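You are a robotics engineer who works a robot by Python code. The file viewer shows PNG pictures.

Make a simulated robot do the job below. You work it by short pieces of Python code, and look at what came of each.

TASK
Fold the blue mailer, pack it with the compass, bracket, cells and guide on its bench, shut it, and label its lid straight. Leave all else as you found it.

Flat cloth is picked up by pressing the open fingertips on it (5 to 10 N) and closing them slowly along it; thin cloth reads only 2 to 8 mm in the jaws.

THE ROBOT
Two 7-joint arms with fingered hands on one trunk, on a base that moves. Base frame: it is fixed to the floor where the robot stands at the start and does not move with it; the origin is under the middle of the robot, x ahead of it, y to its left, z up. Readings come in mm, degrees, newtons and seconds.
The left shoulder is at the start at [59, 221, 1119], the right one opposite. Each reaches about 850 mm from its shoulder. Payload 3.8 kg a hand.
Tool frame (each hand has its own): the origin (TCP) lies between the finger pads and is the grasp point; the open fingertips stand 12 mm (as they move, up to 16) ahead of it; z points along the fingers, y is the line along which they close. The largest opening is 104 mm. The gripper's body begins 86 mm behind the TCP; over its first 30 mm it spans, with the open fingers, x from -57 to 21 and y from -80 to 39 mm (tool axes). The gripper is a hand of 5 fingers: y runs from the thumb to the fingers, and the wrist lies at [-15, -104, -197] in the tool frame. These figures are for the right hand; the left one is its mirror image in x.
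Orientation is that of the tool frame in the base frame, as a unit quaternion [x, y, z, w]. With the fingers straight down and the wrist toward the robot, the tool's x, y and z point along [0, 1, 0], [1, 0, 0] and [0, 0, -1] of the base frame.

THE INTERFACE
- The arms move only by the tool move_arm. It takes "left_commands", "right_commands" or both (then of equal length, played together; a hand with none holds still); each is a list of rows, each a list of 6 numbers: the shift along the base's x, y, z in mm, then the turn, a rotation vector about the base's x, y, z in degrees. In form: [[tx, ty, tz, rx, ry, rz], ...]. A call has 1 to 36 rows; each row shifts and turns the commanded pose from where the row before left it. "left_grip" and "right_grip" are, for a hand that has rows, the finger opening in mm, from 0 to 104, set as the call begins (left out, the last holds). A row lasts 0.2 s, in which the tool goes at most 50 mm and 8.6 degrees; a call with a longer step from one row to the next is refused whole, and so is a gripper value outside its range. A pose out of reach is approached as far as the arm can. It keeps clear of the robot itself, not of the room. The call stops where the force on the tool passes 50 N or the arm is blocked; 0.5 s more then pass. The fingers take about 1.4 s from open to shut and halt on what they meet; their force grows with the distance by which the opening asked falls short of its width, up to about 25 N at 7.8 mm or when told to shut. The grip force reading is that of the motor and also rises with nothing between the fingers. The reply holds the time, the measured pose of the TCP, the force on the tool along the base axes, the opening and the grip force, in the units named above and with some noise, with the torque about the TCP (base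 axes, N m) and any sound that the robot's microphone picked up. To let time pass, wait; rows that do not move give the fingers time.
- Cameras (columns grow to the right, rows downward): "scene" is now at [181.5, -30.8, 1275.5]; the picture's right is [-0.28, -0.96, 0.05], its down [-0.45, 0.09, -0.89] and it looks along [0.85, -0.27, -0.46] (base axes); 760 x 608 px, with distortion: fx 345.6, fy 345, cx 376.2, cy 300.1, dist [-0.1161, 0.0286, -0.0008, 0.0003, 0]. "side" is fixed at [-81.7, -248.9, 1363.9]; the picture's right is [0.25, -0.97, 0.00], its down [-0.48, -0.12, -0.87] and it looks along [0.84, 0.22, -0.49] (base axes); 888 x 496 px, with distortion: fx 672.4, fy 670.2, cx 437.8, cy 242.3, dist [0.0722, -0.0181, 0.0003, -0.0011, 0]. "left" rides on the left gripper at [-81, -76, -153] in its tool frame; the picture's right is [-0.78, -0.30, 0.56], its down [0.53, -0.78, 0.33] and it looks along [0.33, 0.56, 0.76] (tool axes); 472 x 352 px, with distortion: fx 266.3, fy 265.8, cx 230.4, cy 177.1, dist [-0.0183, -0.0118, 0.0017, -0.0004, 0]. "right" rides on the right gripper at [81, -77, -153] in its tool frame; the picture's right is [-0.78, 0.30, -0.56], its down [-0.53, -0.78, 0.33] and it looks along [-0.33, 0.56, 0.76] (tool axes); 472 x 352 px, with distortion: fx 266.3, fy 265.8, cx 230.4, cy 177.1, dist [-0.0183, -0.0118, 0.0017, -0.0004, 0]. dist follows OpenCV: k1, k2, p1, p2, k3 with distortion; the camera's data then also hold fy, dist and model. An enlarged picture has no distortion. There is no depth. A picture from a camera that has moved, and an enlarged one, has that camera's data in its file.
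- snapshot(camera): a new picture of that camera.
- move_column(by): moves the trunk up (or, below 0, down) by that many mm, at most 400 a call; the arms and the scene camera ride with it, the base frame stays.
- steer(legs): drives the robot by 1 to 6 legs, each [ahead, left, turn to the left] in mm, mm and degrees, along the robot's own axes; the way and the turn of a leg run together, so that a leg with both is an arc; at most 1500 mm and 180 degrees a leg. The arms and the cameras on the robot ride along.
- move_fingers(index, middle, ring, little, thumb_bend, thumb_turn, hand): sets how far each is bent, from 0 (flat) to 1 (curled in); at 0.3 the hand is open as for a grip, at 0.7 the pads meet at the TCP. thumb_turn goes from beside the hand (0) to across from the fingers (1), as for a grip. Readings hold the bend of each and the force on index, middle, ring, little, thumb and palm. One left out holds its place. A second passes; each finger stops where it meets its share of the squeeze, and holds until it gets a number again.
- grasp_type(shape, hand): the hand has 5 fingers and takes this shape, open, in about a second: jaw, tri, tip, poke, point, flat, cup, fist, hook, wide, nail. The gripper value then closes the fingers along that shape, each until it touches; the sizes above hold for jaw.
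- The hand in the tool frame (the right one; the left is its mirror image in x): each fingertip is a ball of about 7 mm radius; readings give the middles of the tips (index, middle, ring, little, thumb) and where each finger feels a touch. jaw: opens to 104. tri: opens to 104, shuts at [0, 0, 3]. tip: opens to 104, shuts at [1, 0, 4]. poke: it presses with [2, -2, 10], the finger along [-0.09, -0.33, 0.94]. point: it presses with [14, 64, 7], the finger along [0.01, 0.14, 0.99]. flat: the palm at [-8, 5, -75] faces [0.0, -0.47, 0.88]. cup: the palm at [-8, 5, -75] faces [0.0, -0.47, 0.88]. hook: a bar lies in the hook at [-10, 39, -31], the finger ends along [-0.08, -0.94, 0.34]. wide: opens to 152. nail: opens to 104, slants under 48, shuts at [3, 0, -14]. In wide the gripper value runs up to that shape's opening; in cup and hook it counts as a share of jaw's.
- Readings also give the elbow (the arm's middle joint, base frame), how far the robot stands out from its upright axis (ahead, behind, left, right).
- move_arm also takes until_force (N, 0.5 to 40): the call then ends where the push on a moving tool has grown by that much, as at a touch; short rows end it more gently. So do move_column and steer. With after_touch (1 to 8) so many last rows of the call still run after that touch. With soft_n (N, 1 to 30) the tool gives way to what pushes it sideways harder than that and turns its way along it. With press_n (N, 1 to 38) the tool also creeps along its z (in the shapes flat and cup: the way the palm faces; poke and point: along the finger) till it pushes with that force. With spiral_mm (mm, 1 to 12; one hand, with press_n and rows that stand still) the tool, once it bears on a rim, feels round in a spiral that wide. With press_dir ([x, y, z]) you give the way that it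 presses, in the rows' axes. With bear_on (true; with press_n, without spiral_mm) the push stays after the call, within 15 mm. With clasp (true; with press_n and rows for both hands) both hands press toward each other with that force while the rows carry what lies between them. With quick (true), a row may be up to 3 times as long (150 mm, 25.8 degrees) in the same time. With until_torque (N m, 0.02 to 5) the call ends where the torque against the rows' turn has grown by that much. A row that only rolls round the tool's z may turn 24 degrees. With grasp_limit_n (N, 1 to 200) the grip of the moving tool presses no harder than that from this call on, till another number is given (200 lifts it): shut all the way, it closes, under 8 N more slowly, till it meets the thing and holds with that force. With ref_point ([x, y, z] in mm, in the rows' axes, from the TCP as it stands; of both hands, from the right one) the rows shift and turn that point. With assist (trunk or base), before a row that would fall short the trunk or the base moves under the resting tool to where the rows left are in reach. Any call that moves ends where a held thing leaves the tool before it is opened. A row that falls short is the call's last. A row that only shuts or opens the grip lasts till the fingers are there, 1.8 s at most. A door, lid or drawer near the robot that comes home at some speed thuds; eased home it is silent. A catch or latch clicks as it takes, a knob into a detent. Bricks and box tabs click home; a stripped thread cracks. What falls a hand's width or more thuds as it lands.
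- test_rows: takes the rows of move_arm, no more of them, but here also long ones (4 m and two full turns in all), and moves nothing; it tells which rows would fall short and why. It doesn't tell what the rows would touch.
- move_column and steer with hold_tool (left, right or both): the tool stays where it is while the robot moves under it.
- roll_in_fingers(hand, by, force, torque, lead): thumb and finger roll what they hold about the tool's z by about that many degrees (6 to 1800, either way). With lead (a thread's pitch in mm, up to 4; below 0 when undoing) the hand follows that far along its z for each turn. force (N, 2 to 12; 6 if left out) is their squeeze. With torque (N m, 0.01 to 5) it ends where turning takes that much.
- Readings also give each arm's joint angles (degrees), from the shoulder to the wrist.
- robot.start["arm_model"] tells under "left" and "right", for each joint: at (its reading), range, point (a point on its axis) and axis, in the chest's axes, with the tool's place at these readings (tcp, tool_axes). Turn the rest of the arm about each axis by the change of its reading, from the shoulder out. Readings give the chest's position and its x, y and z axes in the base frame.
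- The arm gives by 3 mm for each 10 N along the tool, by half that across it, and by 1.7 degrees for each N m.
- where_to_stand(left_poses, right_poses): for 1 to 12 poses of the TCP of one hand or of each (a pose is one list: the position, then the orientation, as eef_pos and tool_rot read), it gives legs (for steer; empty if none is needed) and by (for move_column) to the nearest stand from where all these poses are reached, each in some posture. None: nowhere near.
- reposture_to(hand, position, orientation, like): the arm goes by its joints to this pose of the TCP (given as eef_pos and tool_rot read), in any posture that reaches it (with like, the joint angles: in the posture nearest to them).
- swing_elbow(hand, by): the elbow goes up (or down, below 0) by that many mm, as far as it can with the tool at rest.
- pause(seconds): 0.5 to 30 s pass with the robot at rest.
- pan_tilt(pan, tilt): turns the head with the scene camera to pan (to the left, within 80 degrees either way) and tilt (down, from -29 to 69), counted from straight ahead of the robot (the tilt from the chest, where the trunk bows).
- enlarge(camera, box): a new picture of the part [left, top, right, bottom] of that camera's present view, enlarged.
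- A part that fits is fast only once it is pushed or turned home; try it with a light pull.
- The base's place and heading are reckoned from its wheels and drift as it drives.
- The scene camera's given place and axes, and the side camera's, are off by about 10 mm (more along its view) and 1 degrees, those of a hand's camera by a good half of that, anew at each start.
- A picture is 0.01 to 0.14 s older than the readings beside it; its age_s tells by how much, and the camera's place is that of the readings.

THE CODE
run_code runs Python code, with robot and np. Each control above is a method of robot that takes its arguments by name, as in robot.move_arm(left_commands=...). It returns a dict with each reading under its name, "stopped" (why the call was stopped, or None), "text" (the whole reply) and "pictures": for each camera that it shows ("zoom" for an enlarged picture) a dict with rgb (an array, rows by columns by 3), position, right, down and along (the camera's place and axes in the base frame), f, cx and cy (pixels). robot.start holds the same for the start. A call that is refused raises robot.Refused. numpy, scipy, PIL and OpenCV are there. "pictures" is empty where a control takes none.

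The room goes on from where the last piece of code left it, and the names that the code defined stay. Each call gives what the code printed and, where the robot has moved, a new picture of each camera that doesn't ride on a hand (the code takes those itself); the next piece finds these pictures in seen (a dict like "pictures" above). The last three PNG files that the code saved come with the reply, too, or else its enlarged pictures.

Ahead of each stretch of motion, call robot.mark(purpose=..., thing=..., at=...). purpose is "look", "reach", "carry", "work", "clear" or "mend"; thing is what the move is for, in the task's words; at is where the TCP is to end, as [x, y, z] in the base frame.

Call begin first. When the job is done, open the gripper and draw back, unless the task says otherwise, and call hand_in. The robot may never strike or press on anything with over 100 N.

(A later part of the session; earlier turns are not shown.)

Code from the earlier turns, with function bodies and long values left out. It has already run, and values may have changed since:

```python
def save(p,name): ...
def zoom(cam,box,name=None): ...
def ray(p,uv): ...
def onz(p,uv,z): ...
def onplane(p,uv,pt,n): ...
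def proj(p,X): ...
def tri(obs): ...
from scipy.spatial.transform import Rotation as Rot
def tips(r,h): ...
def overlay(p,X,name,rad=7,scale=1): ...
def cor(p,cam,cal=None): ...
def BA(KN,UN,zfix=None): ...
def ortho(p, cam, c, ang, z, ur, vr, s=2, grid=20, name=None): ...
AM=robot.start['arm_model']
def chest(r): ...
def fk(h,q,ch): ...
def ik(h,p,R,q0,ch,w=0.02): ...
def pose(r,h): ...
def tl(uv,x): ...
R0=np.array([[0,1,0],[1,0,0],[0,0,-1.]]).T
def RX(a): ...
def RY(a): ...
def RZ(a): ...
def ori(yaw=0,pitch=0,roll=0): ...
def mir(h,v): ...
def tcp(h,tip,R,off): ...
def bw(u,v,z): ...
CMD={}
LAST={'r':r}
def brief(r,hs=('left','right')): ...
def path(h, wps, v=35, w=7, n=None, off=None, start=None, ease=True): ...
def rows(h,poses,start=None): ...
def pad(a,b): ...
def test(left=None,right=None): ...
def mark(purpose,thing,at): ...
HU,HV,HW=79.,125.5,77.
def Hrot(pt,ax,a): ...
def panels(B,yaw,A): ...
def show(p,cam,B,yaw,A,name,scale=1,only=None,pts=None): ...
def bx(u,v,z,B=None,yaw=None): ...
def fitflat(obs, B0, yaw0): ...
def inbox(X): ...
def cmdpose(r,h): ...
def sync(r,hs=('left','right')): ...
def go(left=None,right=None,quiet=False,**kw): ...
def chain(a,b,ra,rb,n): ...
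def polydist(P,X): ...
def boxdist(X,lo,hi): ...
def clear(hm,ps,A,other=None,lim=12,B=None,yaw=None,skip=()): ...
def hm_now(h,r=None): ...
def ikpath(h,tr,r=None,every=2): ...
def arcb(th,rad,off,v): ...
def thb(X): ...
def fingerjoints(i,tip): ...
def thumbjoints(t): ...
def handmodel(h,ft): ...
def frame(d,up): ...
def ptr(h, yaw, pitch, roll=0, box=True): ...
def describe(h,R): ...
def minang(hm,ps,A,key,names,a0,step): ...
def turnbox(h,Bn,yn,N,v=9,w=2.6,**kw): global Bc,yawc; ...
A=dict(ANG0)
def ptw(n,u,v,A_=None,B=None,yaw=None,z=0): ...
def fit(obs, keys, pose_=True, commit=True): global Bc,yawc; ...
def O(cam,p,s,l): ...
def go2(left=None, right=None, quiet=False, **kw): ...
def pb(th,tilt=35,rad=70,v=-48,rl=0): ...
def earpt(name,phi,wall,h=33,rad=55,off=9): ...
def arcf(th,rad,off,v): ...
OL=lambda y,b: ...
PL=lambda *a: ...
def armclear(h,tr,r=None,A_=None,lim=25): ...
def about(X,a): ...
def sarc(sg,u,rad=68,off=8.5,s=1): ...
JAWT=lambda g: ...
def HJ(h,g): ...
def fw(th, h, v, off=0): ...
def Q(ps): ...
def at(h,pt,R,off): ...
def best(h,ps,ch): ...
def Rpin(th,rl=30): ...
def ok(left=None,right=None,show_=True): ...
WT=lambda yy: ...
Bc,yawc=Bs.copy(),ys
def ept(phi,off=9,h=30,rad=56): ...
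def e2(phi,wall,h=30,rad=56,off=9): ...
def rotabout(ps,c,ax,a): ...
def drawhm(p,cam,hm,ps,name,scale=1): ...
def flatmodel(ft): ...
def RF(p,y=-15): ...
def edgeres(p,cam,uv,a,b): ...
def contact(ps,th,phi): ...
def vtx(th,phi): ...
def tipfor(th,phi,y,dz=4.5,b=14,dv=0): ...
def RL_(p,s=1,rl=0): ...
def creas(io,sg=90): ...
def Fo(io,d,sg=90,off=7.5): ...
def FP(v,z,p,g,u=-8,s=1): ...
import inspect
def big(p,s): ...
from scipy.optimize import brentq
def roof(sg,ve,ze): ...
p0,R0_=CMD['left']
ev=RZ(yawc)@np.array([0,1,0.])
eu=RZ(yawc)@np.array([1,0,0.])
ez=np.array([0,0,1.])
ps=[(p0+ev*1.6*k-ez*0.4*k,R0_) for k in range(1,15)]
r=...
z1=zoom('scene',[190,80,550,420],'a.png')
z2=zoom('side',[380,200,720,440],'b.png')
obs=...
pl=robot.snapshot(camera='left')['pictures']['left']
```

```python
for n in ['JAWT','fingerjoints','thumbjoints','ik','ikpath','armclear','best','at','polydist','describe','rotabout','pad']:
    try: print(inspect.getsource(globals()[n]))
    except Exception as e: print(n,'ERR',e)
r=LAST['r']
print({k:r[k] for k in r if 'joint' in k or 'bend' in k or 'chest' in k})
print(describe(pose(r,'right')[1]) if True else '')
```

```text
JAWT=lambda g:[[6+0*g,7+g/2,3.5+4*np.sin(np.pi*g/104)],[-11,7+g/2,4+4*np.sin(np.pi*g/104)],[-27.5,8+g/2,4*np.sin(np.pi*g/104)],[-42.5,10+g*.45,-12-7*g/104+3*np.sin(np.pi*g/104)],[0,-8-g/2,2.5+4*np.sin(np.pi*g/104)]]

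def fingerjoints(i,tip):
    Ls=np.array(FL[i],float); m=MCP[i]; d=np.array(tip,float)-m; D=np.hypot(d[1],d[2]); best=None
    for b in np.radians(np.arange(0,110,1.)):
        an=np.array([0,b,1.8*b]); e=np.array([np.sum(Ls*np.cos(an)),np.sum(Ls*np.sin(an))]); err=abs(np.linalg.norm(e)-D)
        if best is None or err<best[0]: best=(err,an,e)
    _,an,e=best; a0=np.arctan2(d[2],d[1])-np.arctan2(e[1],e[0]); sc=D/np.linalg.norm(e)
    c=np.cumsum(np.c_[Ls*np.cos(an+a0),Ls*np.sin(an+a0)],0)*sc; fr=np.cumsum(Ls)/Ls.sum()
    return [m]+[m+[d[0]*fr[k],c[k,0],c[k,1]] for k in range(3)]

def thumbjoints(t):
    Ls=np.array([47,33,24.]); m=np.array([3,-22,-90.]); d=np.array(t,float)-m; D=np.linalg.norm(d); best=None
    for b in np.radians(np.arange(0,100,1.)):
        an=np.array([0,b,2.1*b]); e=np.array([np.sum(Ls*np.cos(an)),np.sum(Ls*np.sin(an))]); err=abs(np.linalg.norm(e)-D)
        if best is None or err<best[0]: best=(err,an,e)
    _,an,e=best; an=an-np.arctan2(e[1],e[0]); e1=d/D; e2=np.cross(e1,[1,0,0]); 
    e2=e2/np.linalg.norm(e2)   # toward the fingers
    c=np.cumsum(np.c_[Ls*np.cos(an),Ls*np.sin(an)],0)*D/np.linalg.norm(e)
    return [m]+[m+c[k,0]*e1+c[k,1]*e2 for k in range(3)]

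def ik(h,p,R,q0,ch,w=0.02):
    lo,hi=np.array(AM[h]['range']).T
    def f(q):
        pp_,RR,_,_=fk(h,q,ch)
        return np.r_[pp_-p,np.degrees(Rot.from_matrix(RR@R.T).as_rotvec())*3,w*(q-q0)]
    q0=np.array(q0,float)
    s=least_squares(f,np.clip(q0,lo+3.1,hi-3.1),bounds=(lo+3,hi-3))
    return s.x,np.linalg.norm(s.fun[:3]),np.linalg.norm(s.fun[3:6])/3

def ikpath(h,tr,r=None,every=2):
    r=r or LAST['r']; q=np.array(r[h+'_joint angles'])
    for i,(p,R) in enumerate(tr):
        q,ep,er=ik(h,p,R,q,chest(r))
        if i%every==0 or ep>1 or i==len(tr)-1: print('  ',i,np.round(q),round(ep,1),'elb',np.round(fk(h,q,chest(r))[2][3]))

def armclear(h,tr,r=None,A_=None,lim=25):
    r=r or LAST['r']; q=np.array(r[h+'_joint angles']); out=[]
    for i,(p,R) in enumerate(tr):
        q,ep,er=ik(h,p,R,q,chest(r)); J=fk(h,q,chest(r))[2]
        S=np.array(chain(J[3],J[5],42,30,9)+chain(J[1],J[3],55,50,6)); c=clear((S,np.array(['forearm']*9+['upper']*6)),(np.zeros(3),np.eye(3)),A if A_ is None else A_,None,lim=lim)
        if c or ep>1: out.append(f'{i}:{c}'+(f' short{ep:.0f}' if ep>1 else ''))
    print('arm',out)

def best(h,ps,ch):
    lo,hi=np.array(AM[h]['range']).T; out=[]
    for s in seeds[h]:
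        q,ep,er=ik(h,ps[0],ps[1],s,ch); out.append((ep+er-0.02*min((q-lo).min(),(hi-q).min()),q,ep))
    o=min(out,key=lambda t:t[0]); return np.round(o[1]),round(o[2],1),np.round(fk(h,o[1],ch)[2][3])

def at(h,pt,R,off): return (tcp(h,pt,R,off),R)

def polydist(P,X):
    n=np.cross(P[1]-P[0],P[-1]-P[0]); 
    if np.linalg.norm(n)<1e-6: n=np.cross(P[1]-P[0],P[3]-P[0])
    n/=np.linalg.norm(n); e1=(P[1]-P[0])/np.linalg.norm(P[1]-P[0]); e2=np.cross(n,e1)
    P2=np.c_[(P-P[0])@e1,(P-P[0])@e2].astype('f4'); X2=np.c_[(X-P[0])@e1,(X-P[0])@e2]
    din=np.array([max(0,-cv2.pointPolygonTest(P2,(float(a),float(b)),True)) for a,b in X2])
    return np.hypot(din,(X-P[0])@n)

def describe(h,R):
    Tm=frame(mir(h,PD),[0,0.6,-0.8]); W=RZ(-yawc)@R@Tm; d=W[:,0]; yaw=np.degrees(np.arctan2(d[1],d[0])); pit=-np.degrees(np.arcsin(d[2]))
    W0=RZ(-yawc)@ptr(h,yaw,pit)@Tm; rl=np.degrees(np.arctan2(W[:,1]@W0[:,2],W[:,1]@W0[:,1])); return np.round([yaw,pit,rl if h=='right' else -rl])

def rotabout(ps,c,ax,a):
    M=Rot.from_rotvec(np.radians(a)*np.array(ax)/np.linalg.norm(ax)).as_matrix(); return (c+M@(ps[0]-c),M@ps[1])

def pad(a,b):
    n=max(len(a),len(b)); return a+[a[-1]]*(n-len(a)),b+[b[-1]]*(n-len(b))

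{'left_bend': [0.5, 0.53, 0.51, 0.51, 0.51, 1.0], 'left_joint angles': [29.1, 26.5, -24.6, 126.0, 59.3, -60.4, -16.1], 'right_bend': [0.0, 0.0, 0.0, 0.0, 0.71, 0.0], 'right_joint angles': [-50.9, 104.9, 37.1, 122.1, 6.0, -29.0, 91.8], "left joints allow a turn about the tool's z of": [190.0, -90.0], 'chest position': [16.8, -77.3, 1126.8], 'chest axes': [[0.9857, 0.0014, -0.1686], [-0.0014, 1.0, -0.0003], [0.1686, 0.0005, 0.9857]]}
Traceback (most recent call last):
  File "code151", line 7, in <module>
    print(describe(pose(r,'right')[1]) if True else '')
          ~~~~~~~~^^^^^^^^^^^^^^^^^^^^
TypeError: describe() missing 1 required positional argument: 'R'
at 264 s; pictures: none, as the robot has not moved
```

```python
r=LAST['r']; ch=chest(r)
A.update(back=72,lid=2)
hl=hm_now('left')
def RR_(y,p,ro): return ori(yawc+y,p,ro)
def stageR(sg,ab,d,y,ro,g,zt=None,p=None,ut=-88.5):
    T=np.array(JAWT(g),float); v,z=Fo(ab-sg,d,sg)
    def mk(p):
        R=RR_(y,p,ro); Rb=RZ(-yawc)@R; dt=Rb@(T[4]-T[0]); return R,dt
    if p is None: p=brentq(lambda p:z+mk(p)[1][2]-zt,-60,40)
    R,dt=mk(p); I=np.array([ut-dt[0],v,z]); return (bx(*I)-R@T[0],R),p,I,I+dt
for y in (15,30,45):
  g={15:66,30:70,45:80}[y]
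  print('yaw',y,'g',g)
  q=np.array(r['right_joint angles'])
  for sg,ab,d,ro,zt,extra in [(78.4,164,42,-10,66,3),(88,182,40,0,62,0),(90,205,40,6,55,0),(90,230,40,14,48,0),(90,250,44,20,38,0),(90,268,48,24,30,0)]:
    ps,p,I,Tt=stageR(sg,ab,d,y,ro,g,zt)
    AA={**A,'sl':sg,'il':ab-sg,'front':89,'back':72 if ab<170 else 89,'efl':88,'ebl':88,'efr':72,'ebr':72}
    q,ep,er=ik('right',ps[0],ps[1],q,ch); J=fk('right',q,ch)[2]
    print(' ',ab,'p',round(p),'I',np.round(I),'T',np.round(Tt),'|',clear(HJ('right',g),ps,AA,other=hl if ab<170 else None,lim=8),'|',np.round(q),round(ep,1),round(np.linalg.norm(J[5]-J[1])))
print(AM['right']['range'])
```

```text
yaw 15 g 66
  164 p -25 I [-18.  99.  99.] T [-88.  75.  66.] | front:thumbD-1 il:middleD-3 other:indexD-0 | [-30. 117.  31. 141.  22. -28.  77.] 8.9 265
  182 p -18 I [-16.  83.  87.] T [-88.  58.  62.] | front:thumbD-1 il:indexD-1 | [-19. 125.  19. 135.  33. -12.  78.] 0.0 293
  205 p -10 I [-13.  81.  69.] T [-88.  54.  55.] | front:thumbD-0 il:indexD-1 | [-30. 122.  31. 128.  91. -19.  23.] 0.0 327
  230 p -3 I [-12.  88.  52.] T [-88.  61.  48.] | front:thumbD-0 il:indexD-1 | [-41. 122.  42. 120. 112. -28.   7.] 0.0 362
  250 p 1 I [-12.  97.  38.] T [-88.  70.  38.] | front:thumb-2 il:indexD-1 | [-48. 124.  47. 116. 120. -31.   1.] 0.0 380
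  268 p 2 I [-12. 110.  28.] T [-88.  83.  30.] | front:thumb-7 efl:indexD7 sl:indexD7 il:indexD-1 | [-51. 125.  49. 114. 125. -31.  -0.] 0.0 388
yaw 30 g 70
  164 p -24 I [-23.  99.  99.] T [-88.  55.  66.] | front:thumbD-1 il:middleD-3 other:indexD2 | [-18. 120.  16. 137.   6.  -7.  86.] 0.0 286
  182 p -18 I [-21.  83.  87.] T [-88.  37.  62.] | front:thumbD-1 il:indexD-1 | [-18. 130.  14. 126.  10.  10.  93.] 0.0 335
  205 p -10 I [-19.  81.  69.] T [-88.  33.  55.] | front:thumbD-0 il:indexD-1 | [-21. 140.  14. 119.  13.  19.  99.] 0.0 366
  230 p -3 I [-18.  88.  52.] T [-88.  40.  48.] | front:thumbD-0 il:indexD-1 | [-28. 144.  19. 112.   4.  29. 116.] 0.0 399
  250 p 1 I [-18.  97.  38.] T [-88.  49.  38.] | front:thumb-5 il:indexD-1 | [-34. 144.  23. 107.  -1.  34. 123.] 0.0 417
  268 p 2 I [-18. 110.  28.] T [-88.  62.  30.] | front:thumb-10 efl:indexD6 sl:indexD7 il:indexD-1 | [-38. 144.  26. 105.  -3.  36. 127.] 0.0 426
yaw 45 g 80
  164 p -21 I [-29.  99.  99.] T [-88.  32.  66.] | front:thumbD-1 il:middleD-2 other:indexD4 | [-21. 120.  19. 127.  -7.  15.  91.] 0.0 333
  182 p -16 I [-28.  83.  87.] T [-88.  14.  62.] | front:thumbD-1 il:middleD-1 | [-26. 128.  21. 116.  -3.  29.  96.] 0.0 381
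  205 p -9 I [-26.  81.  69.] T [-88.  10.  55.] | front:thumbD-0 il:indexD-1 | [-29. 136.  22. 109.  -2.  36. 101.] 0.0 408
  230 p -2 I [-26.  88.  52.] T [-88.  17.  48.] | front:thumb-3 il:indexD-1 | [-34. 144.  23. 102.  -0.  43. 107.] 0.0 435
  250 p 0 I [-26.  97.  38.] T [-88.  26.  38.] | front:thumb-9 il:indexD-1 | [-40. 144.  29.  98.  -5.  48. 115.] 0.0 453
  268 p 2 I [-25. 110.  28.] T [-88.  38.  30.] | front:thumb-11 efl:indexD6 sl:indexD7 il:indexD-1 | [-45. 144.  33.  96.  -9.  50. 120.] 0.0 461
[[-66.0, 170.0], [-23.0, 147.0], [-147.0, 147.0], [2.0, 144.0], [-164.0, 164.0], [-115.0, 115.0], [-172.0, 172.0]]
at 264 s; pictures: none, as the robot has not moved
```

```python
def RLc(psi,a,rho):
    B0=np.array([[0,0,-1.],[1,0,0],[0,-1,0]]).T   # x=-w, y=+u, z=-v
    return RZ(yawc)@RZ(-psi)@RX(a)@RY(rho)@B0
print(np.round(RZ(-yawc)@RLc(20,15,10),2))
def LI(I,R,g):
    T=np.array([mir('left',t) for t in JAWT(g)],float); ps=(bx(*I)-R@T[0],R); return ps
def tipsof(h,ps,g): return np.round(inbox(ps[0]+np.array([mir(h,t) for t in JAWT(g)],float)@ps[1].T))
gL=72
for nm,I,psi,a,rho,AA in [('W2',(108,150,60),24,16,3,{}),('W3',(111,113,58),25,16,3,{}),('W3b',(99,110,60),23,16,3,{'back':80,'sl':82,'il':90}),('W4',(87.5,108,62),17,16,3,{'back':89,'sl':90,'il':90,'lid':0})]:
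    ps=LI(I,RLc(psi,a,rho),gL)
    print(nm,tipsof('left',ps,gL)[[0,3,4]].tolist(),clear(HJ('left',gL),ps,{**A,**AA},lim=14))
    q,ep,er=ik('left',ps[0],ps[1],np.array(r['left_joint angles']),ch); J=fk('left',q,ch)[2]; print('   ',np.round(q),round(ep,1),np.round(J[3]),np.round(J[5]),round(np.linalg.norm(J[5]-J[1])))
print(AM['left']['range'])
```

```text
[[-0.1  0.9 -0.3]
 [ 0.3 -0.3 -0.9]
 [-0.9 -0.2 -0.3]]
W2 [[108.0, 150.0, 60.0], [119.0, 182.0, 19.0], [29.0, 187.0, 59.0]] 
    [ 13.   7.  -3. 116.  56. -60.  40.] 0.0 [103. 176. 832.] [402. 147. 967.] 379
W3 [[111.0, 113.0, 58.0], [122.0, 145.0, 17.0], [33.0, 151.0, 57.0]] back:indexD4 lid:indexD7 ebl:indexD6 wl:indexD9 sl:thumbD4 table:littleD13
    [ 18.   4.  -7. 111.  53. -58.  40.] 0.0 [125. 160. 836.] [425. 118. 965.] 402
W3b [[99.0, 110.0, 60.0], [109.0, 142.0, 19.0], [19.0, 145.0, 59.0]] back:indexD1 lid:indexD7 ebl:indexD4 wl:indexD8 sl:thumbD2
    [ 15.  -0.  -7. 114.  48. -59.  41.] 0.0 [111. 139. 832.] [409. 105. 967.] 387
W4 [[87.0, 108.0, 62.0], [94.0, 141.0, 21.0], [5.0, 135.0, 61.0]] back:indexD-1 lid:indexD6 efl:thumbD9 ebl:thumbD-3 wl:indexD8 sl:thumbD0 il:indexD13
    [  9. -10.  -7. 119.  36. -58.  42.] 0.0 [ 82.  92. 833.] [381.  80. 969.] 365
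[[-66.0, 170.0], [-23.0, 147.0], [-147.0, 147.0], [2.0, 144.0], [-164.0, 164.0], [-115.0, 115.0], [-172.0, 172.0]]
at 264 s; pictures: none, as the robot has not moved
```

```python
r=LAST['r']; sync(r,('right',))
pR,RRr=pose(r,'right'); print(np.round(inbox(pR)), np.round(Rot.from_matrix(RZ(-yawc)@RRr@R0.T).as_euler('ZYX',degrees=True),1))
gR=70; YR=28
S0,p_,I_,T_=stageR(78.4,164,42,YR,-8,gR,65)
S0=(S0[0]+ez*3.5,S0[1]); print(p_,tipsof('right',S0,gR))
Rm=RR_(YR-5,-30,-5)
MID=(S0[0]-eu*28-ev*38+ez*55,Rm)
AF={**A,'front':70,'efr':70,'ebr':70}
hmF=hm_now('right')[0]; hl=hm_now('left')
up=(pR+ez*45-eu*8+ev*8, RR_(-10,-38,0))
tr=path('right',[up,((up[0]+MID[0])/2+ez*22,RR_(8,-34,-2)),MID],v=32,w=6)
for i,ps in enumerate(tr): print(i,np.round(inbox(ps[0])),clear(hmF,ps,A if i<2 else AF,other=hl,lim=15))
print('jaw at MID',clear(HJ('right',104),MID,AF,other=hl,lim=30),tipsof('right',MID,104))
ok(right=tr); ikpath('right',tr,every=3)
tr2=path('right',[(S0[0]-eu*30-ev*8+ez*10,S0[1]),(S0[0]-eu*15+ez*2,S0[1]),S0],v=14,w=5,start=MID)
for i,ps in enumerate(tr2): print(i,tipsof('right',ps,gR)[[0,4]].tolist(),clear(HJ('right',gR),ps,AF,other=hl,lim=10))
ok(right=tr+tr2); ikpath('right',tr+tr2,every=4)
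```

```text
[ -34. -100.   10.] [-14.7 -25.6   0.4]
-24.628596751624542 [[-22.  99. 102.]
 [-15.  84. 104.]
 [ -9.  69. 110.]
 [-12.  54. 127.]
 [-88.  58.  68.]]
0 [ -33. -100.   14.] front:thumb-11 efr:palm7 ebr:middleD-5
1 [-35. -98.  28.] front:thumb-3 ebr:middleD13
2 [-40. -94.  50.] 
3 [-47. -82.  76.] 
4 [-53. -63.  96.] 
5 [-59. -42. 114.] 
6 [-66. -19. 127.] 
7 [-73.   4. 138.] 
8 [-80.  26. 145.] 
9 [-84.  37. 147.] 
jaw at MID  [[ -38.   63.  173.]
 [ -31.   48.  174.]
 [ -27.   32.  179.]
 [ -34.   15.  195.]
 [-131.   17.  115.]]
10 rows: every row is in reach
   0 [-54. 103.  39. 123.  -2. -29.  97.] 0.0 elb [ 143. -578. 1137.]
   3 [-53.  90.  45. 129.  -2. -19.  85.] 0.0 elb [  85. -590. 1112.]
   6 [-54.  86.  60. 135.  69. -19.  16.] 0.0 elb [  67. -591. 1109.]
   9 [-51.  87.  63. 139.  91. -25.  -5.] 0.0 elb [  72. -591. 1114.]
0 [[-52.0, 61.0, 156.0], [-118.0, 26.0, 116.0]] 
1 [[-56.0, 68.0, 145.0], [-122.0, 30.0, 107.0]] 
2 [[-57.0, 76.0, 132.0], [-124.0, 36.0, 96.0]] 
3 [[-55.0, 84.0, 120.0], [-122.0, 43.0, 86.0]] 
4 [[-51.0, 93.0, 110.0], [-117.0, 51.0, 77.0]] front:thumbD4 il:middleD6
5 [[-40.0, 99.0, 105.0], [-106.0, 57.0, 71.0]] front:thumbD-8 il:middleD2
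6 [[-28.0, 100.0, 103.0], [-95.0, 58.0, 69.0]] front:thumbD-3 il:middleD0 other:indexD3
7 [[-22.0, 99.0, 102.0], [-88.0, 58.0, 68.0]] front:thumbD1 il:middleD-0 other:indexD1
18 rows: every row is in reach
   0 [-54. 103.  39. 123.  -2. -29.  97.] 0.0 elb [ 143. -578. 1137.]
   4 [-54.  88.  51. 131.  24. -16.  60.] 0.0 elb [  75. -591. 1109.]
   8 [-52.  86.  63. 138.  88. -24.  -2.] 0.0 elb [  70. -591. 1112.]
   12 [-53.  88.  62. 141.  86. -26.  -4.] 0.0 elb [  78. -591. 1116.]
   16 [-58. 100.  60. 138.  67. -22.  15.] 0.0 elb [ 131. -582. 1136.]
   17 [-58. 101.  61. 137.  66. -22.  16.] 0.0 elb [ 137. -580. 1138.]
at 264 s; pictures: scene, side
```

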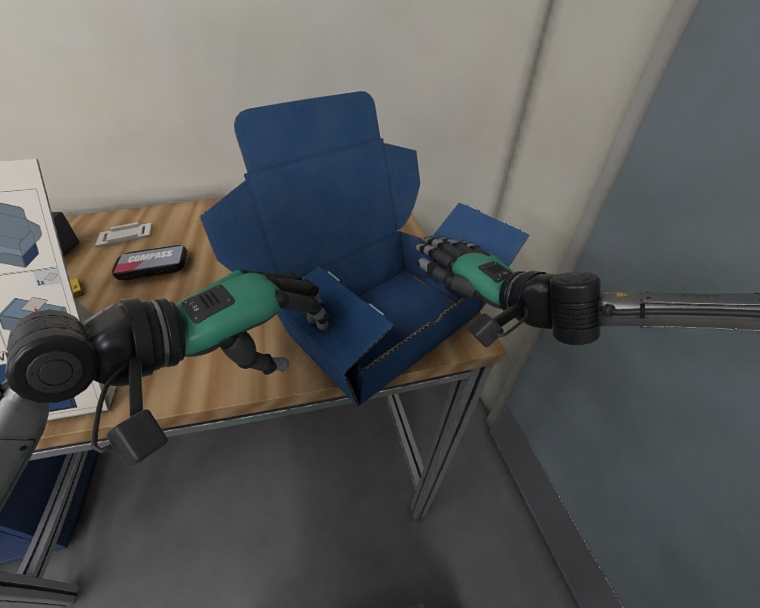

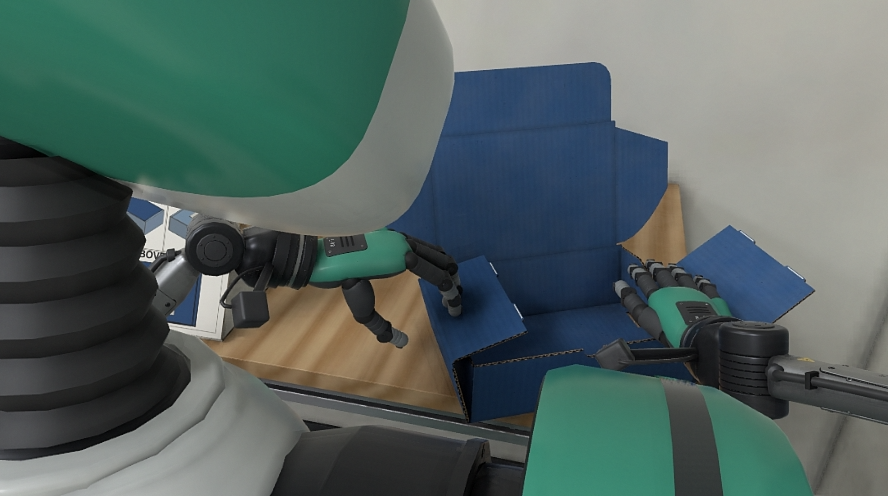

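```python
gR=72; YR=34
S0,p_,I_,T_=stageR(78.4,164,44,YR,-8,gR,65)
S0=(S0[0]+ez*3.5,S0[1]); print(p_,tipsof('right',S0,gR))
MID=(S0[0]-eu*26-ev*28+ez*42,RR_(YR-2,-25,-6))
up=(pR+ez*45-eu*8+ev*8, RR_(-8,-27,0))
tr=path('right',[up,((up[0]+MID[0])/2+ez*22,RR_(13,-26,-3)),MID],v=30,w=6)
for i,ps in enumerate(tr): print(i,np.round(inbox(ps[0])),clear(hmF,ps,A if i<2 else AF,other=hl,lim=15))
print('jaw at MID',clear(HJ('right',104),MID,AF,other=hl,lim=30),tipsof('right',MID,104))
if ok(right=tr):
    mark('mend','mailer front wall and left inner wall',S0[0])
    r=go(right=tr)
    if not r['stopped']:
        r=robot.grasp_type(shape='jaw',hand='right'); sync(r,('right',)); brief(r)
        print(np.round(inbox(tips(r,'right'))),np.round(inbox(tips(r,'left'))))
z1=zoom('scene',[190,80,550,420],'a.png')
z2=zoom('side',[380,200,720,440],'b.png')
pr=robot.snapshot(camera='right')['pictures']['right']; show(pr,'right',Bc,yawc,A,'c.png',2.5,only=['front','il','sl'])
```

```text
-24.42625481089276 [[-25.  97. 103.]
 [-17.  83. 105.]
 [ -9.  69. 111.]
 [-10.  53. 128.]
 [-89.  48.  68.]]
0 [-34. -99.  19.] front:thumb-5 efr:palm14 ebr:middleD-5
1 [-38. -96.  42.] front:thumb15
2 [-45. -87.  68.] 
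3 [-51. -69.  88.] 
4 [-56. -48. 105.] 
5 [-62. -27. 116.] 
6 [-68.  -7. 124.] 
7 [-75.  14. 130.] 
8 [-80.  32. 133.] 
9 [-84.  42. 134.] 
jaw at MID  [[ -40.   76.  155.]
 [ -31.   61.  156.]
 [ -24.   47.  162.]
 [ -27.   29.  179.]
 [-129.   13.  106.]]
10 rows: every row is in reach
right off by [ 0.5 -2.5 -2.3]
t 266.5 stopped: None
  left [457.3, -94.6, 941.8] F [-1.2, -0.3, 11.3] M [-0.27, -0.28, -0.04] gap 50.1 gf 0.1 ff [0.1, 10.9, 0.0, 0.1, 0.0, 0.0] elb [172. 263. 877.]
  right [442.4, -230.4, 994.9] F [-1.1, 0.0, -0.4] M [0.01, -0.02, 0.02] gap 0.0 gf 0.0 ff [0.0, 0.1, 0.0, 0.0, 0.0, 0.0] elb [  93. -591. 1152.]
  extra {'left_touch': [None, [10.1, 31.9, 12.2], None, None, None], "right joints allow a turn about the tool's z of": [0.0, -180.0]}
t 267.6 stopped: None
  left [456.9, -94.8, 941.8] F [-2.1, -0.3, 10.8] M [-0.3, -0.26, -0.06] gap 50.1 gf 0.1 ff [0.0, 10.9, 0.0, 0.0, 0.1, 0.0] elb [172. 263. 877.]
  right [442.4, -230.6, 994.4] F [0.2, 0.1, -1.1] M [0.01, -0.03, 0.01] gap 100.2 gf 0.1 ff [0.1, 0.0, 0.1, 0.1, 0.0, 0.0] elb [  94. -591. 1148.]
  extra {'left_touch': [None, [9.6, 30.7, 11.7], None, None, None]}
[[ -41.   73.  153.]
 [ -30.   59.  154.]
 [ -21.   46.  163.]
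 [ -26.   26.  179.]
 [-128.   23.  104.]] [[-15. 123.  92.]
 [  2. 124.  92.]
 [ 19. 126.  95.]
 [ 33. 130. 107.]
 [ -9. 179.  58.]]
at 268 s; pictures: scene, side, a.png, b.png, c.png
```

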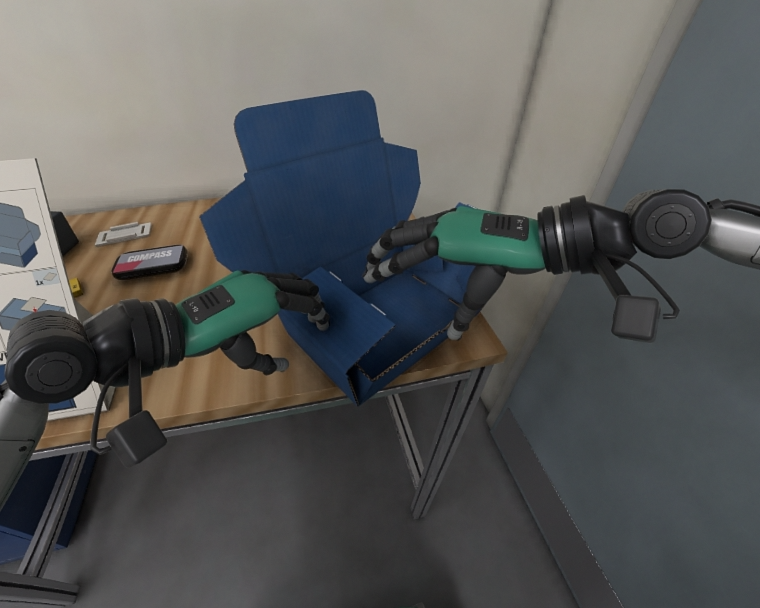

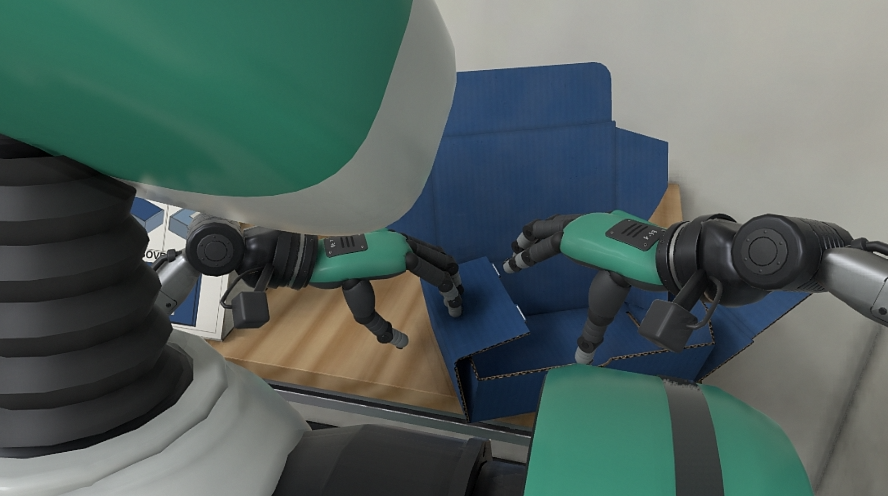

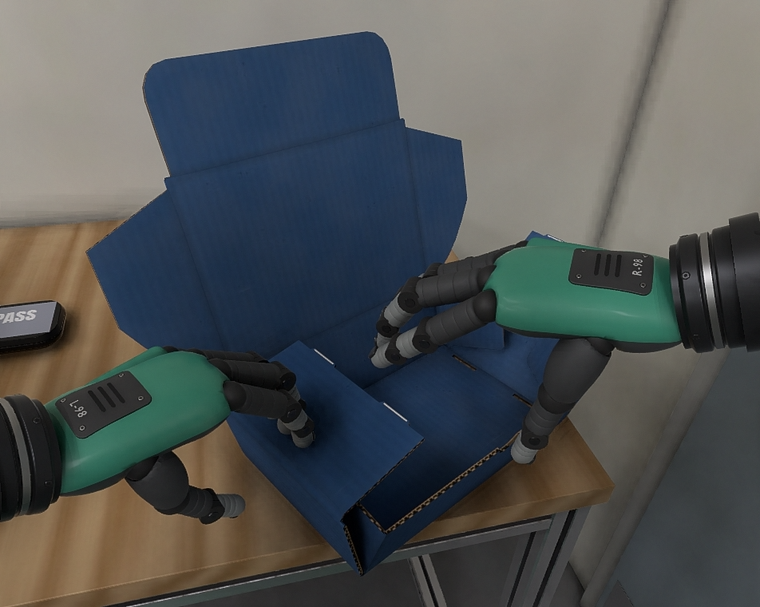

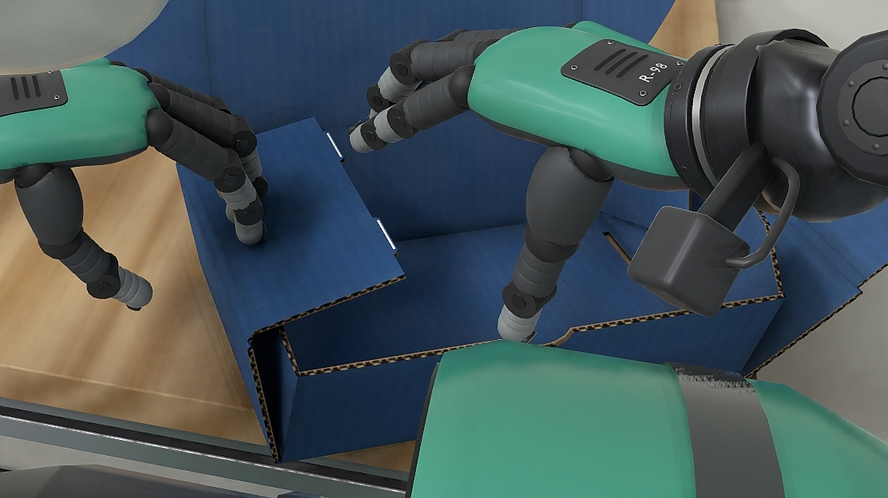

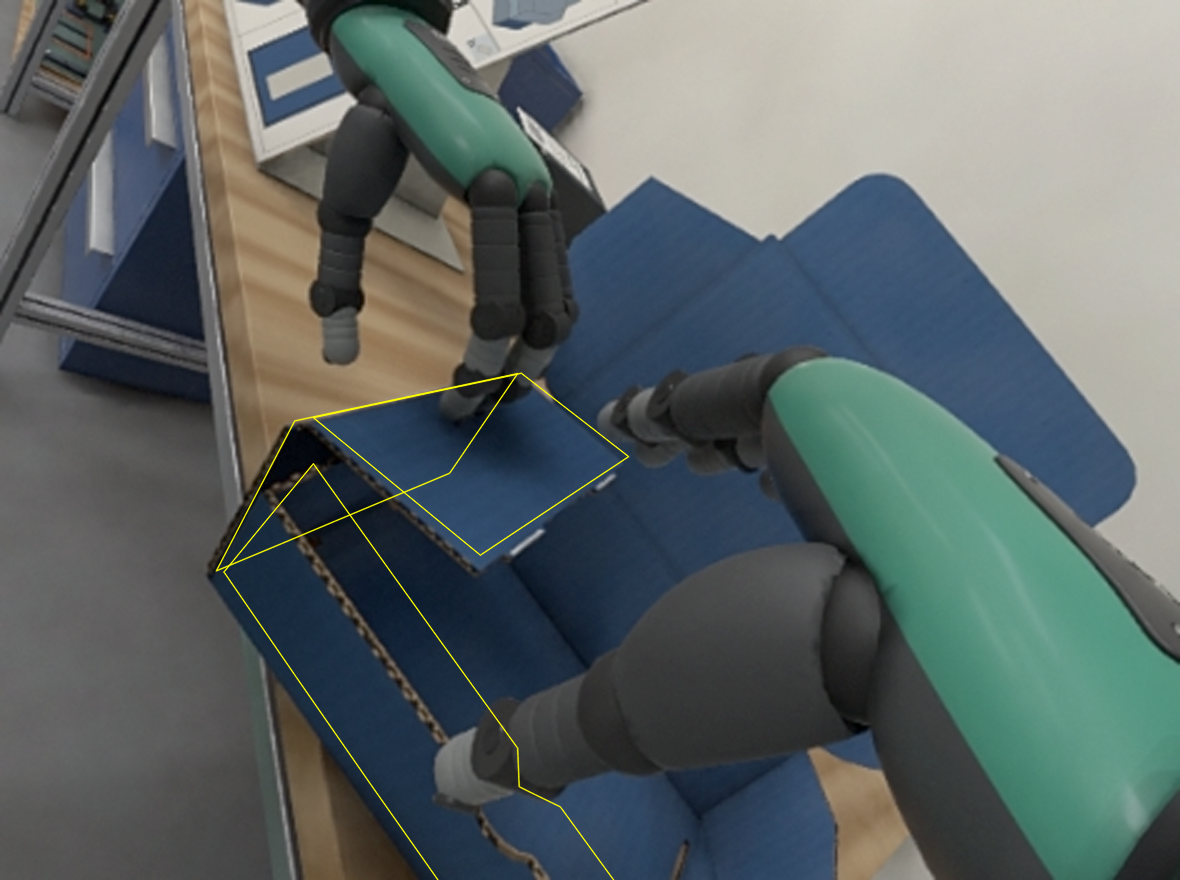

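```python
obs=O('side',z2,1,[(404,275,'il',-74,284),(314,117,'il',74,284),(249,336,'sl',-80,203),(275,460,'sl',-80,125.5),(298,374,'front',-156,122.5),(781,297,'front',-156,-122.5),(179,166,'sl',80,203)])
obs+=O('scene',z1,1,[(424,437,'il',-74,284),(302,341,'il',74,284),(343,519,'sl',-80,203),(362,574,'sl',-80,125.5),(386,533,'front',-156,122.5),(167,178,'lid',309.5,114.5),(404,120,'lid',309.5,-114.5)])
obs+=O('right',pr,2.5,[(478,574,'il',-74,284),(288,428,'sl',-80,203),(212,573,'sl',-80,125.5),(270,491,'front',-156,122.5),(770,237,'lid',309.5,114.5)])
fit(obs,['sl','il','front','back'],commit=True)
show(pr,'right',Bc,yawc,A,'c.png',2.5,pts=np.r_[tips(r,'left'),tips(r,'right')])
for th in (66,68,70,72,74,76): print(th,np.round(vtx(th,90),1))
print(Fo(A['il'],14,A['sl']),creas(A['il'],A['sl']))
```

```text
fit [ 535.9 -227.1  863.3] 27.5 {'sl': np.float64(79.6), 'il': np.float64(87.0), 'front': np.float64(71.8), 'back': np.float64(71.1)} res [ 0.4  1.5  0.3  0.7  1.5  4.2  1.6  0.6 -0.2  0.8  1.2  0.4  1.2 -2.7 -0.   1.3 -2.2 -0.7  1.   1.5 -0.1 -0.8 -0.6 -0.4 -0.5  1.3 -0.4  0.8  0.6
 -1.8  3.  -0.8  1.5 -0.2 -0.3 -2.3  2.  -1.2]
66 [  63.1 -122.5   84.4]
68 [  60.1 -122.5   83.8]
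70 [  57.1 -122.5   83.1]
72 [  54.2 -122.5   82.3]
74 [  51.3 -122.5   81.4]
76 [  48.4 -122.5   80.3]
[124.1  90.7] [136.   80.2]
at 268 s; pictures: c.png
```

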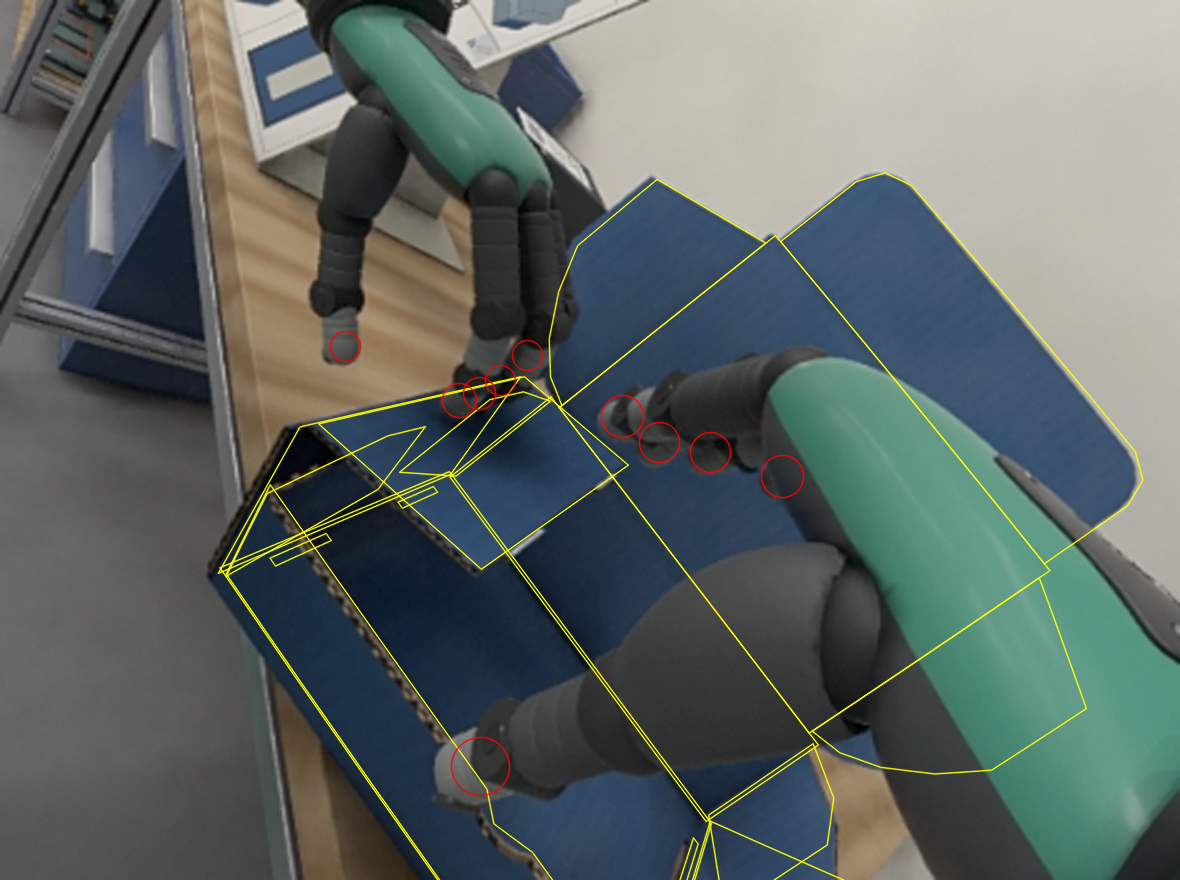

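```python
print(r['right_fingertips'],r['right_bend'])
S0,p_,I_,T_=stageR(79.6,166.6,42,YR,-8,gR,65,ut=-88.3)
S0=(S0[0]+ez*3,S0[1]); print(p_,tipsof('right',S0,gR))
hl=hm_now('left')
tr2=path('right',[(S0[0]-eu*33-ev*8+ez*11,S0[1]),(S0[0]-eu*18+ez*3,S0[1]),S0],v=9,w=4)
for i,ps in enumerate(tr2): print(i,tipsof('right',ps,gR)[[0,4]].tolist(),clear(HJ('right',gR),ps,A,other=hl,lim=10))
if ok(right=tr2):
    r=go2(right=tr2+[tr2[-1]],right_grip=gR)
    print(np.round(inbox(tips(r,'right'))),np.round(inbox(tips(r,'left'))))
z1=zoom('scene',[190,80,550,420],'a.png')
z2=zoom('side',[380,200,720,440],'b.png')
pr=robot.snapshot(camera='right')['pictures']['right']; show(pr,'right',Bc,yawc,{**A,'front':90},'c.png',2.5,only=['front','il','sl'])
```

```text
[[6.4, 59.2, 2.2], [-10.9, 61.0, 3.8], [-28.1, 66.0, -2.1], [-44.2, 59.0, -21.2], [10.4, -52.3, 4.6]] [0.29, 0.29, 0.25, 0.26, 0.32, 0.9]
-22.9204484082057 [[-25.  97. 100.]
 [-16.  82. 102.]
 [ -8.  68. 108.]
 [ -9.  53. 125.]
 [-88.  47.  68.]]
0 [[-54.0, 69.0, 139.0], [-118.0, 21.0, 105.0]] 
1 [[-57.0, 73.0, 133.0], [-121.0, 24.0, 99.0]] 
2 [[-59.0, 78.0, 126.0], [-123.0, 29.0, 92.0]] 
3 [[-59.0, 83.0, 118.0], [-123.0, 33.0, 86.0]] 
4 [[-58.0, 89.0, 111.0], [-121.0, 39.0, 79.0]] il:middleD9
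5 [[-52.0, 93.0, 107.0], [-116.0, 43.0, 75.0]] front:thumbD4 il:middleD6
6 [[-44.0, 96.0, 104.0], [-108.0, 46.0, 72.0]] front:thumbD-4 il:middleD3
7 [[-36.0, 98.0, 102.0], [-100.0, 48.0, 69.0]] front:thumbD-6 il:middleD2
8 [[-28.0, 97.0, 100.0], [-92.0, 47.0, 68.0]] front:thumbD-3 il:middleD1 other:indexD6
9 [[-25.0, 97.0, 100.0], [-88.0, 47.0, 68.0]] front:thumbD-1 il:middleD0 other:indexD5
10 rows: every row is in reach
t 270.3 stopped: None
  left [457.3, -94.6, 941.3] F [-0.1, -0.5, 10.7] M [-0.25, -0.24, -0.03] gap 50.7 gf 0.0 ff [0.0, 10.1, 0.1, 0.0, 0.0, 0.0] elb [172. 263. 877.]
  right [452.2, -192.4, 954.3] F [-3.0, -1.2, 1.1] M [-0.03, 0.05, -0.09] gap 73.7 gf 0.1 ff [0.0, 0.0, 0.0, 0.0, 2.3, 0.0] elb [ 149. -562. 1216.]
  extra {'left_touch': [None, [9.6, 31.7, 12.0], None, None, None], 'right_touch': [None, None, None, None, [-2.8, -40.1, 5.0]], "right joints allow a turn about the tool's z of": [0.0, 0.0]}
[[-27.  97. 103.]
 [-19.  83. 105.]
 [-11.  69. 112.]
 [ -7.  54. 125.]
 [-92.  47.  71.]] [[-14. 124.  91.]
 [  3. 124.  92.]
 [ 19. 127.  95.]
 [ 34. 131. 107.]
 [ -9. 180.  57.]]
at 270 s; pictures: scene, side, a.png, b.png, c.png
```

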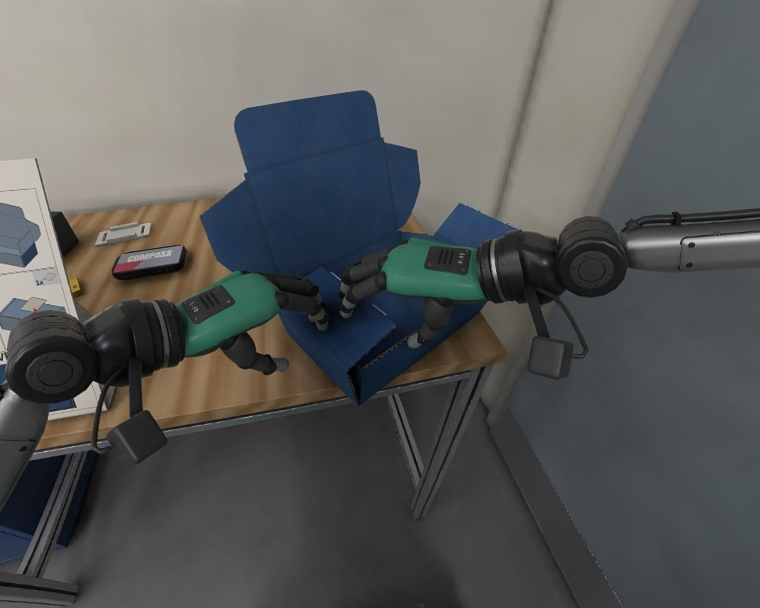

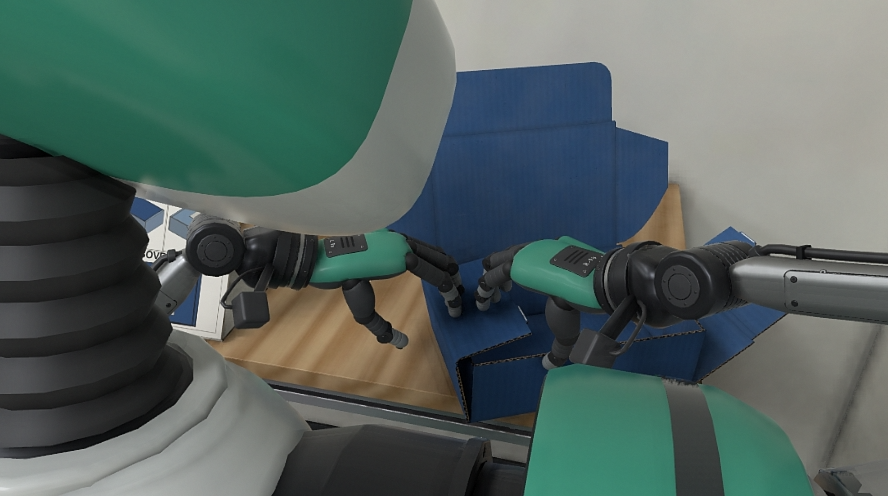

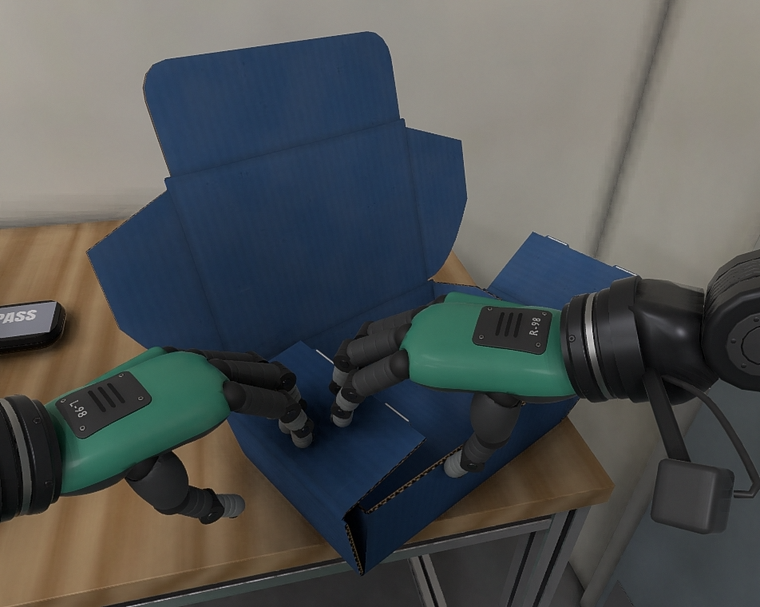

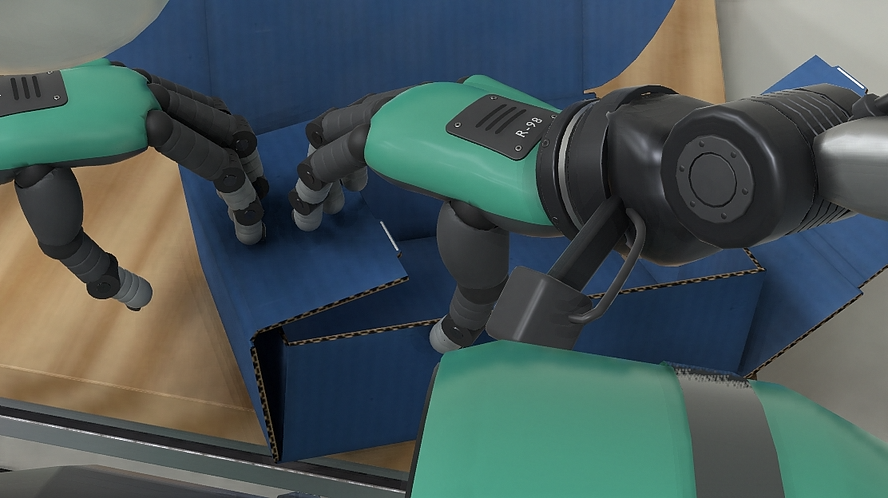

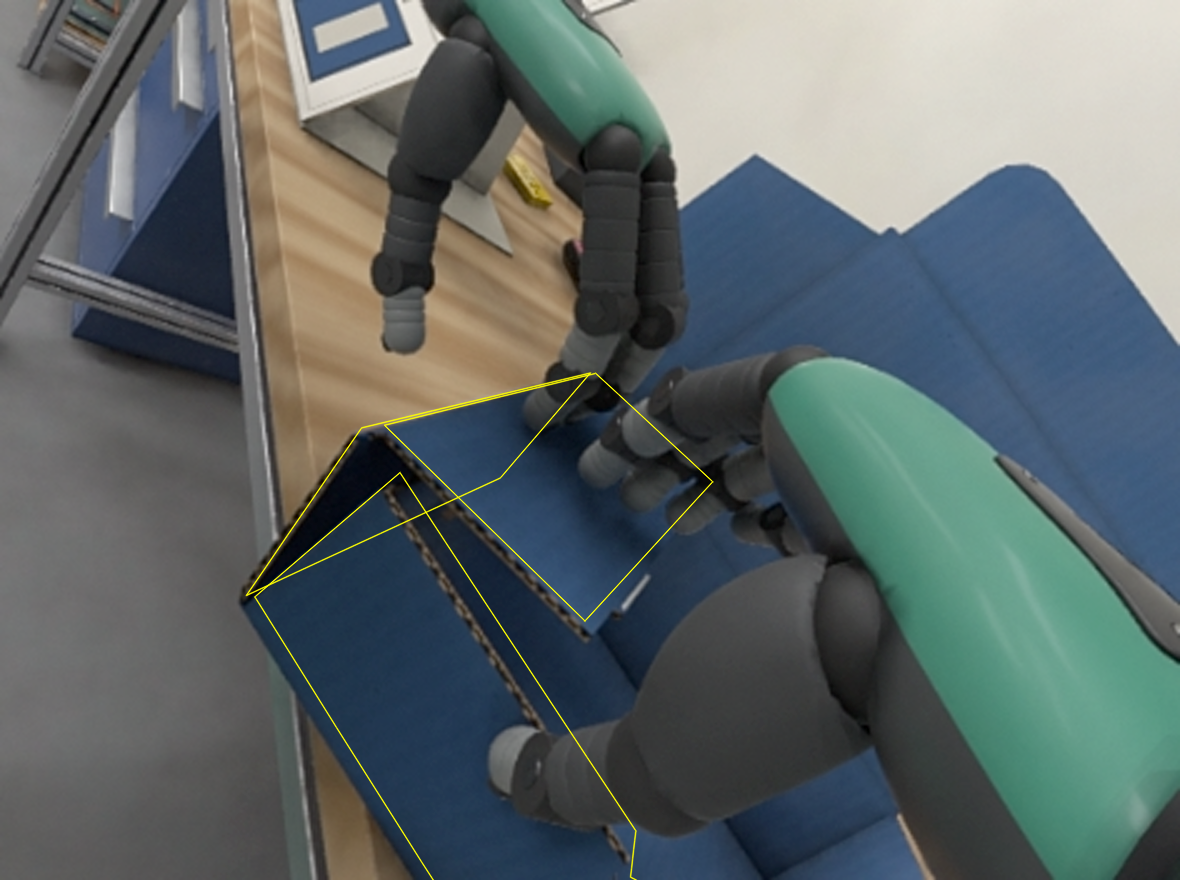

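```python
r=LAST['r']; sync(r)
A.update(front=86,sl=80,il=88)
pL,RL0=pose(r,'left')
I0=inbox(tips(r,'left'))[0]
Rend=RLc(24,16,3)
def slerpR(Ra,Rb,t): return Rot.from_rotvec(Rot.from_matrix(Rb@Ra.T).as_rotvec()*t).as_matrix()@Ra
print(np.degrees(Rot.from_matrix(Rend@RL0.T).magnitude()))
W0=LI(I0+[3,6,7],slerpR(RL0,Rend,.05),gL)
W1=LI((42,150,104),slerpR(RL0,Rend,.5),gL)
W1b=LI((88,152,70),slerpR(RL0,Rend,.88),gL)
W2=LI((108,140,59),Rend,gL)
W3=LI((111,113,58),RLc(25,16,3),gL)
trL=path('left',[W0,W1,W1b,W2,W3],v=16,w=6.5)
pR,RRn=CMD['right']; Rt=(pR-ez*6.5+eu*3,RRn)
hr=(hm_now('right')[0],Rt)
for i,ps in enumerate(trL): print(i,tipsof('left',ps,gL)[[0,3,4]].tolist(),clear(HJ('left',gL),ps,A,other=hr,lim=12))
trR=[(pR+(Rt[0]-pR)*k/2,RRn) for k in (1,2)]
trL2=[CMD['left']]*2+trL
ok(left=trL2,right=trR); ikpath('left',trL,every=3); armclear('left',trL)
```

```text
88.00095209113525
0 [[-14.0, 119.0, 94.0], [35.0, 132.0, 111.0], [-10.0, 194.0, 49.0]] il:middleD1 other:indexD0
1 [[-10.0, 131.0, 98.0], [39.0, 145.0, 112.0], [-11.0, 205.0, 52.0]] il:middleD7
2 [[-2.0, 138.0, 102.0], [48.0, 154.0, 110.0], [-10.0, 211.0, 54.0]] il:middleD10
3 [[6.0, 142.0, 104.0], [56.0, 161.0, 107.0], [-10.0, 213.0, 56.0]] il:middleD12
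4 [[15.0, 145.0, 105.0], [63.0, 166.0, 103.0], [-9.0, 214.0, 58.0]] 
5 [[23.0, 147.0, 105.0], [70.0, 170.0, 99.0], [-8.0, 214.0, 60.0]] 
6 [[32.0, 148.0, 105.0], [77.0, 173.0, 93.0], [-7.0, 213.0, 62.0]] 
7 [[40.0, 150.0, 104.0], [82.0, 176.0, 88.0], [-6.0, 212.0, 64.0]] 
8 [[48.0, 151.0, 102.0], [88.0, 179.0, 81.0], [-5.0, 210.0, 65.0]] 
9 [[56.0, 153.0, 97.0], [92.0, 182.0, 72.0], [-2.0, 208.0, 65.0]] sl:middleD12
10 [[65.0, 154.0, 90.0], [97.0, 184.0, 61.0], [1.0, 206.0, 63.0]] sl:middleD11
11 [[73.0, 154.0, 82.0], [101.0, 185.0, 50.0], [4.0, 203.0, 60.0]] sl:indexD8 il:indexD10
12 [[82.0, 153.0, 74.0], [105.0, 185.0, 39.0], [9.0, 198.0, 58.0]] sl:indexD6 il:indexD11
13 [[92.0, 151.0, 68.0], [109.0, 183.0, 30.0], [16.0, 192.0, 58.0]] sl:indexD9
14 [[102.0, 145.0, 61.0], [115.0, 177.0, 21.0], [24.0, 183.0, 58.0]] 
15 [[111.0, 133.0, 58.0], [122.0, 165.0, 18.0], [32.0, 170.0, 57.0]] back:indexD7 ebl:indexD7 wl:indexD11
16 [[112.0, 120.0, 58.0], [123.0, 152.0, 17.0], [33.0, 158.0, 57.0]] back:indexD3 lid:indexD8 ebl:indexD3 wl:indexD9
17 [[111.0, 113.0, 58.0], [122.0, 145.0, 17.0], [33.0, 151.0, 57.0]] back:indexD3 lid:indexD7 ebl:indexD5 wl:indexD8 sl:thumbD6
20 rows: every row is in reach
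   0 [ 28.  27. -24. 127.  60. -61. -16.] 0.0 elb [166. 266. 877.]
   3 [ 22.  27. -16. 127.  65. -59.  -7.] 0.0 elb [141. 268. 868.]
   6 [ 19.  24. -12. 126.  65. -59.   6.] 0.0 elb [128. 255. 858.]
   9 [ 16.  20.  -8. 124.  63. -58.  19.] 0.0 elb [115. 237. 848.]
   12 [ 13.  14.  -6. 120.  61. -57.  31.] 0.0 elb [102. 213. 839.]
   15 [ 15.   9.  -7. 114.  56. -56.  42.] 0.0 elb [114. 184. 835.]
   17 [ 18.   7.  -9. 111.  55. -56.  42.] 0.0 elb [127. 176. 837.]
arm []
at 270 s; pictures: scene, side
```

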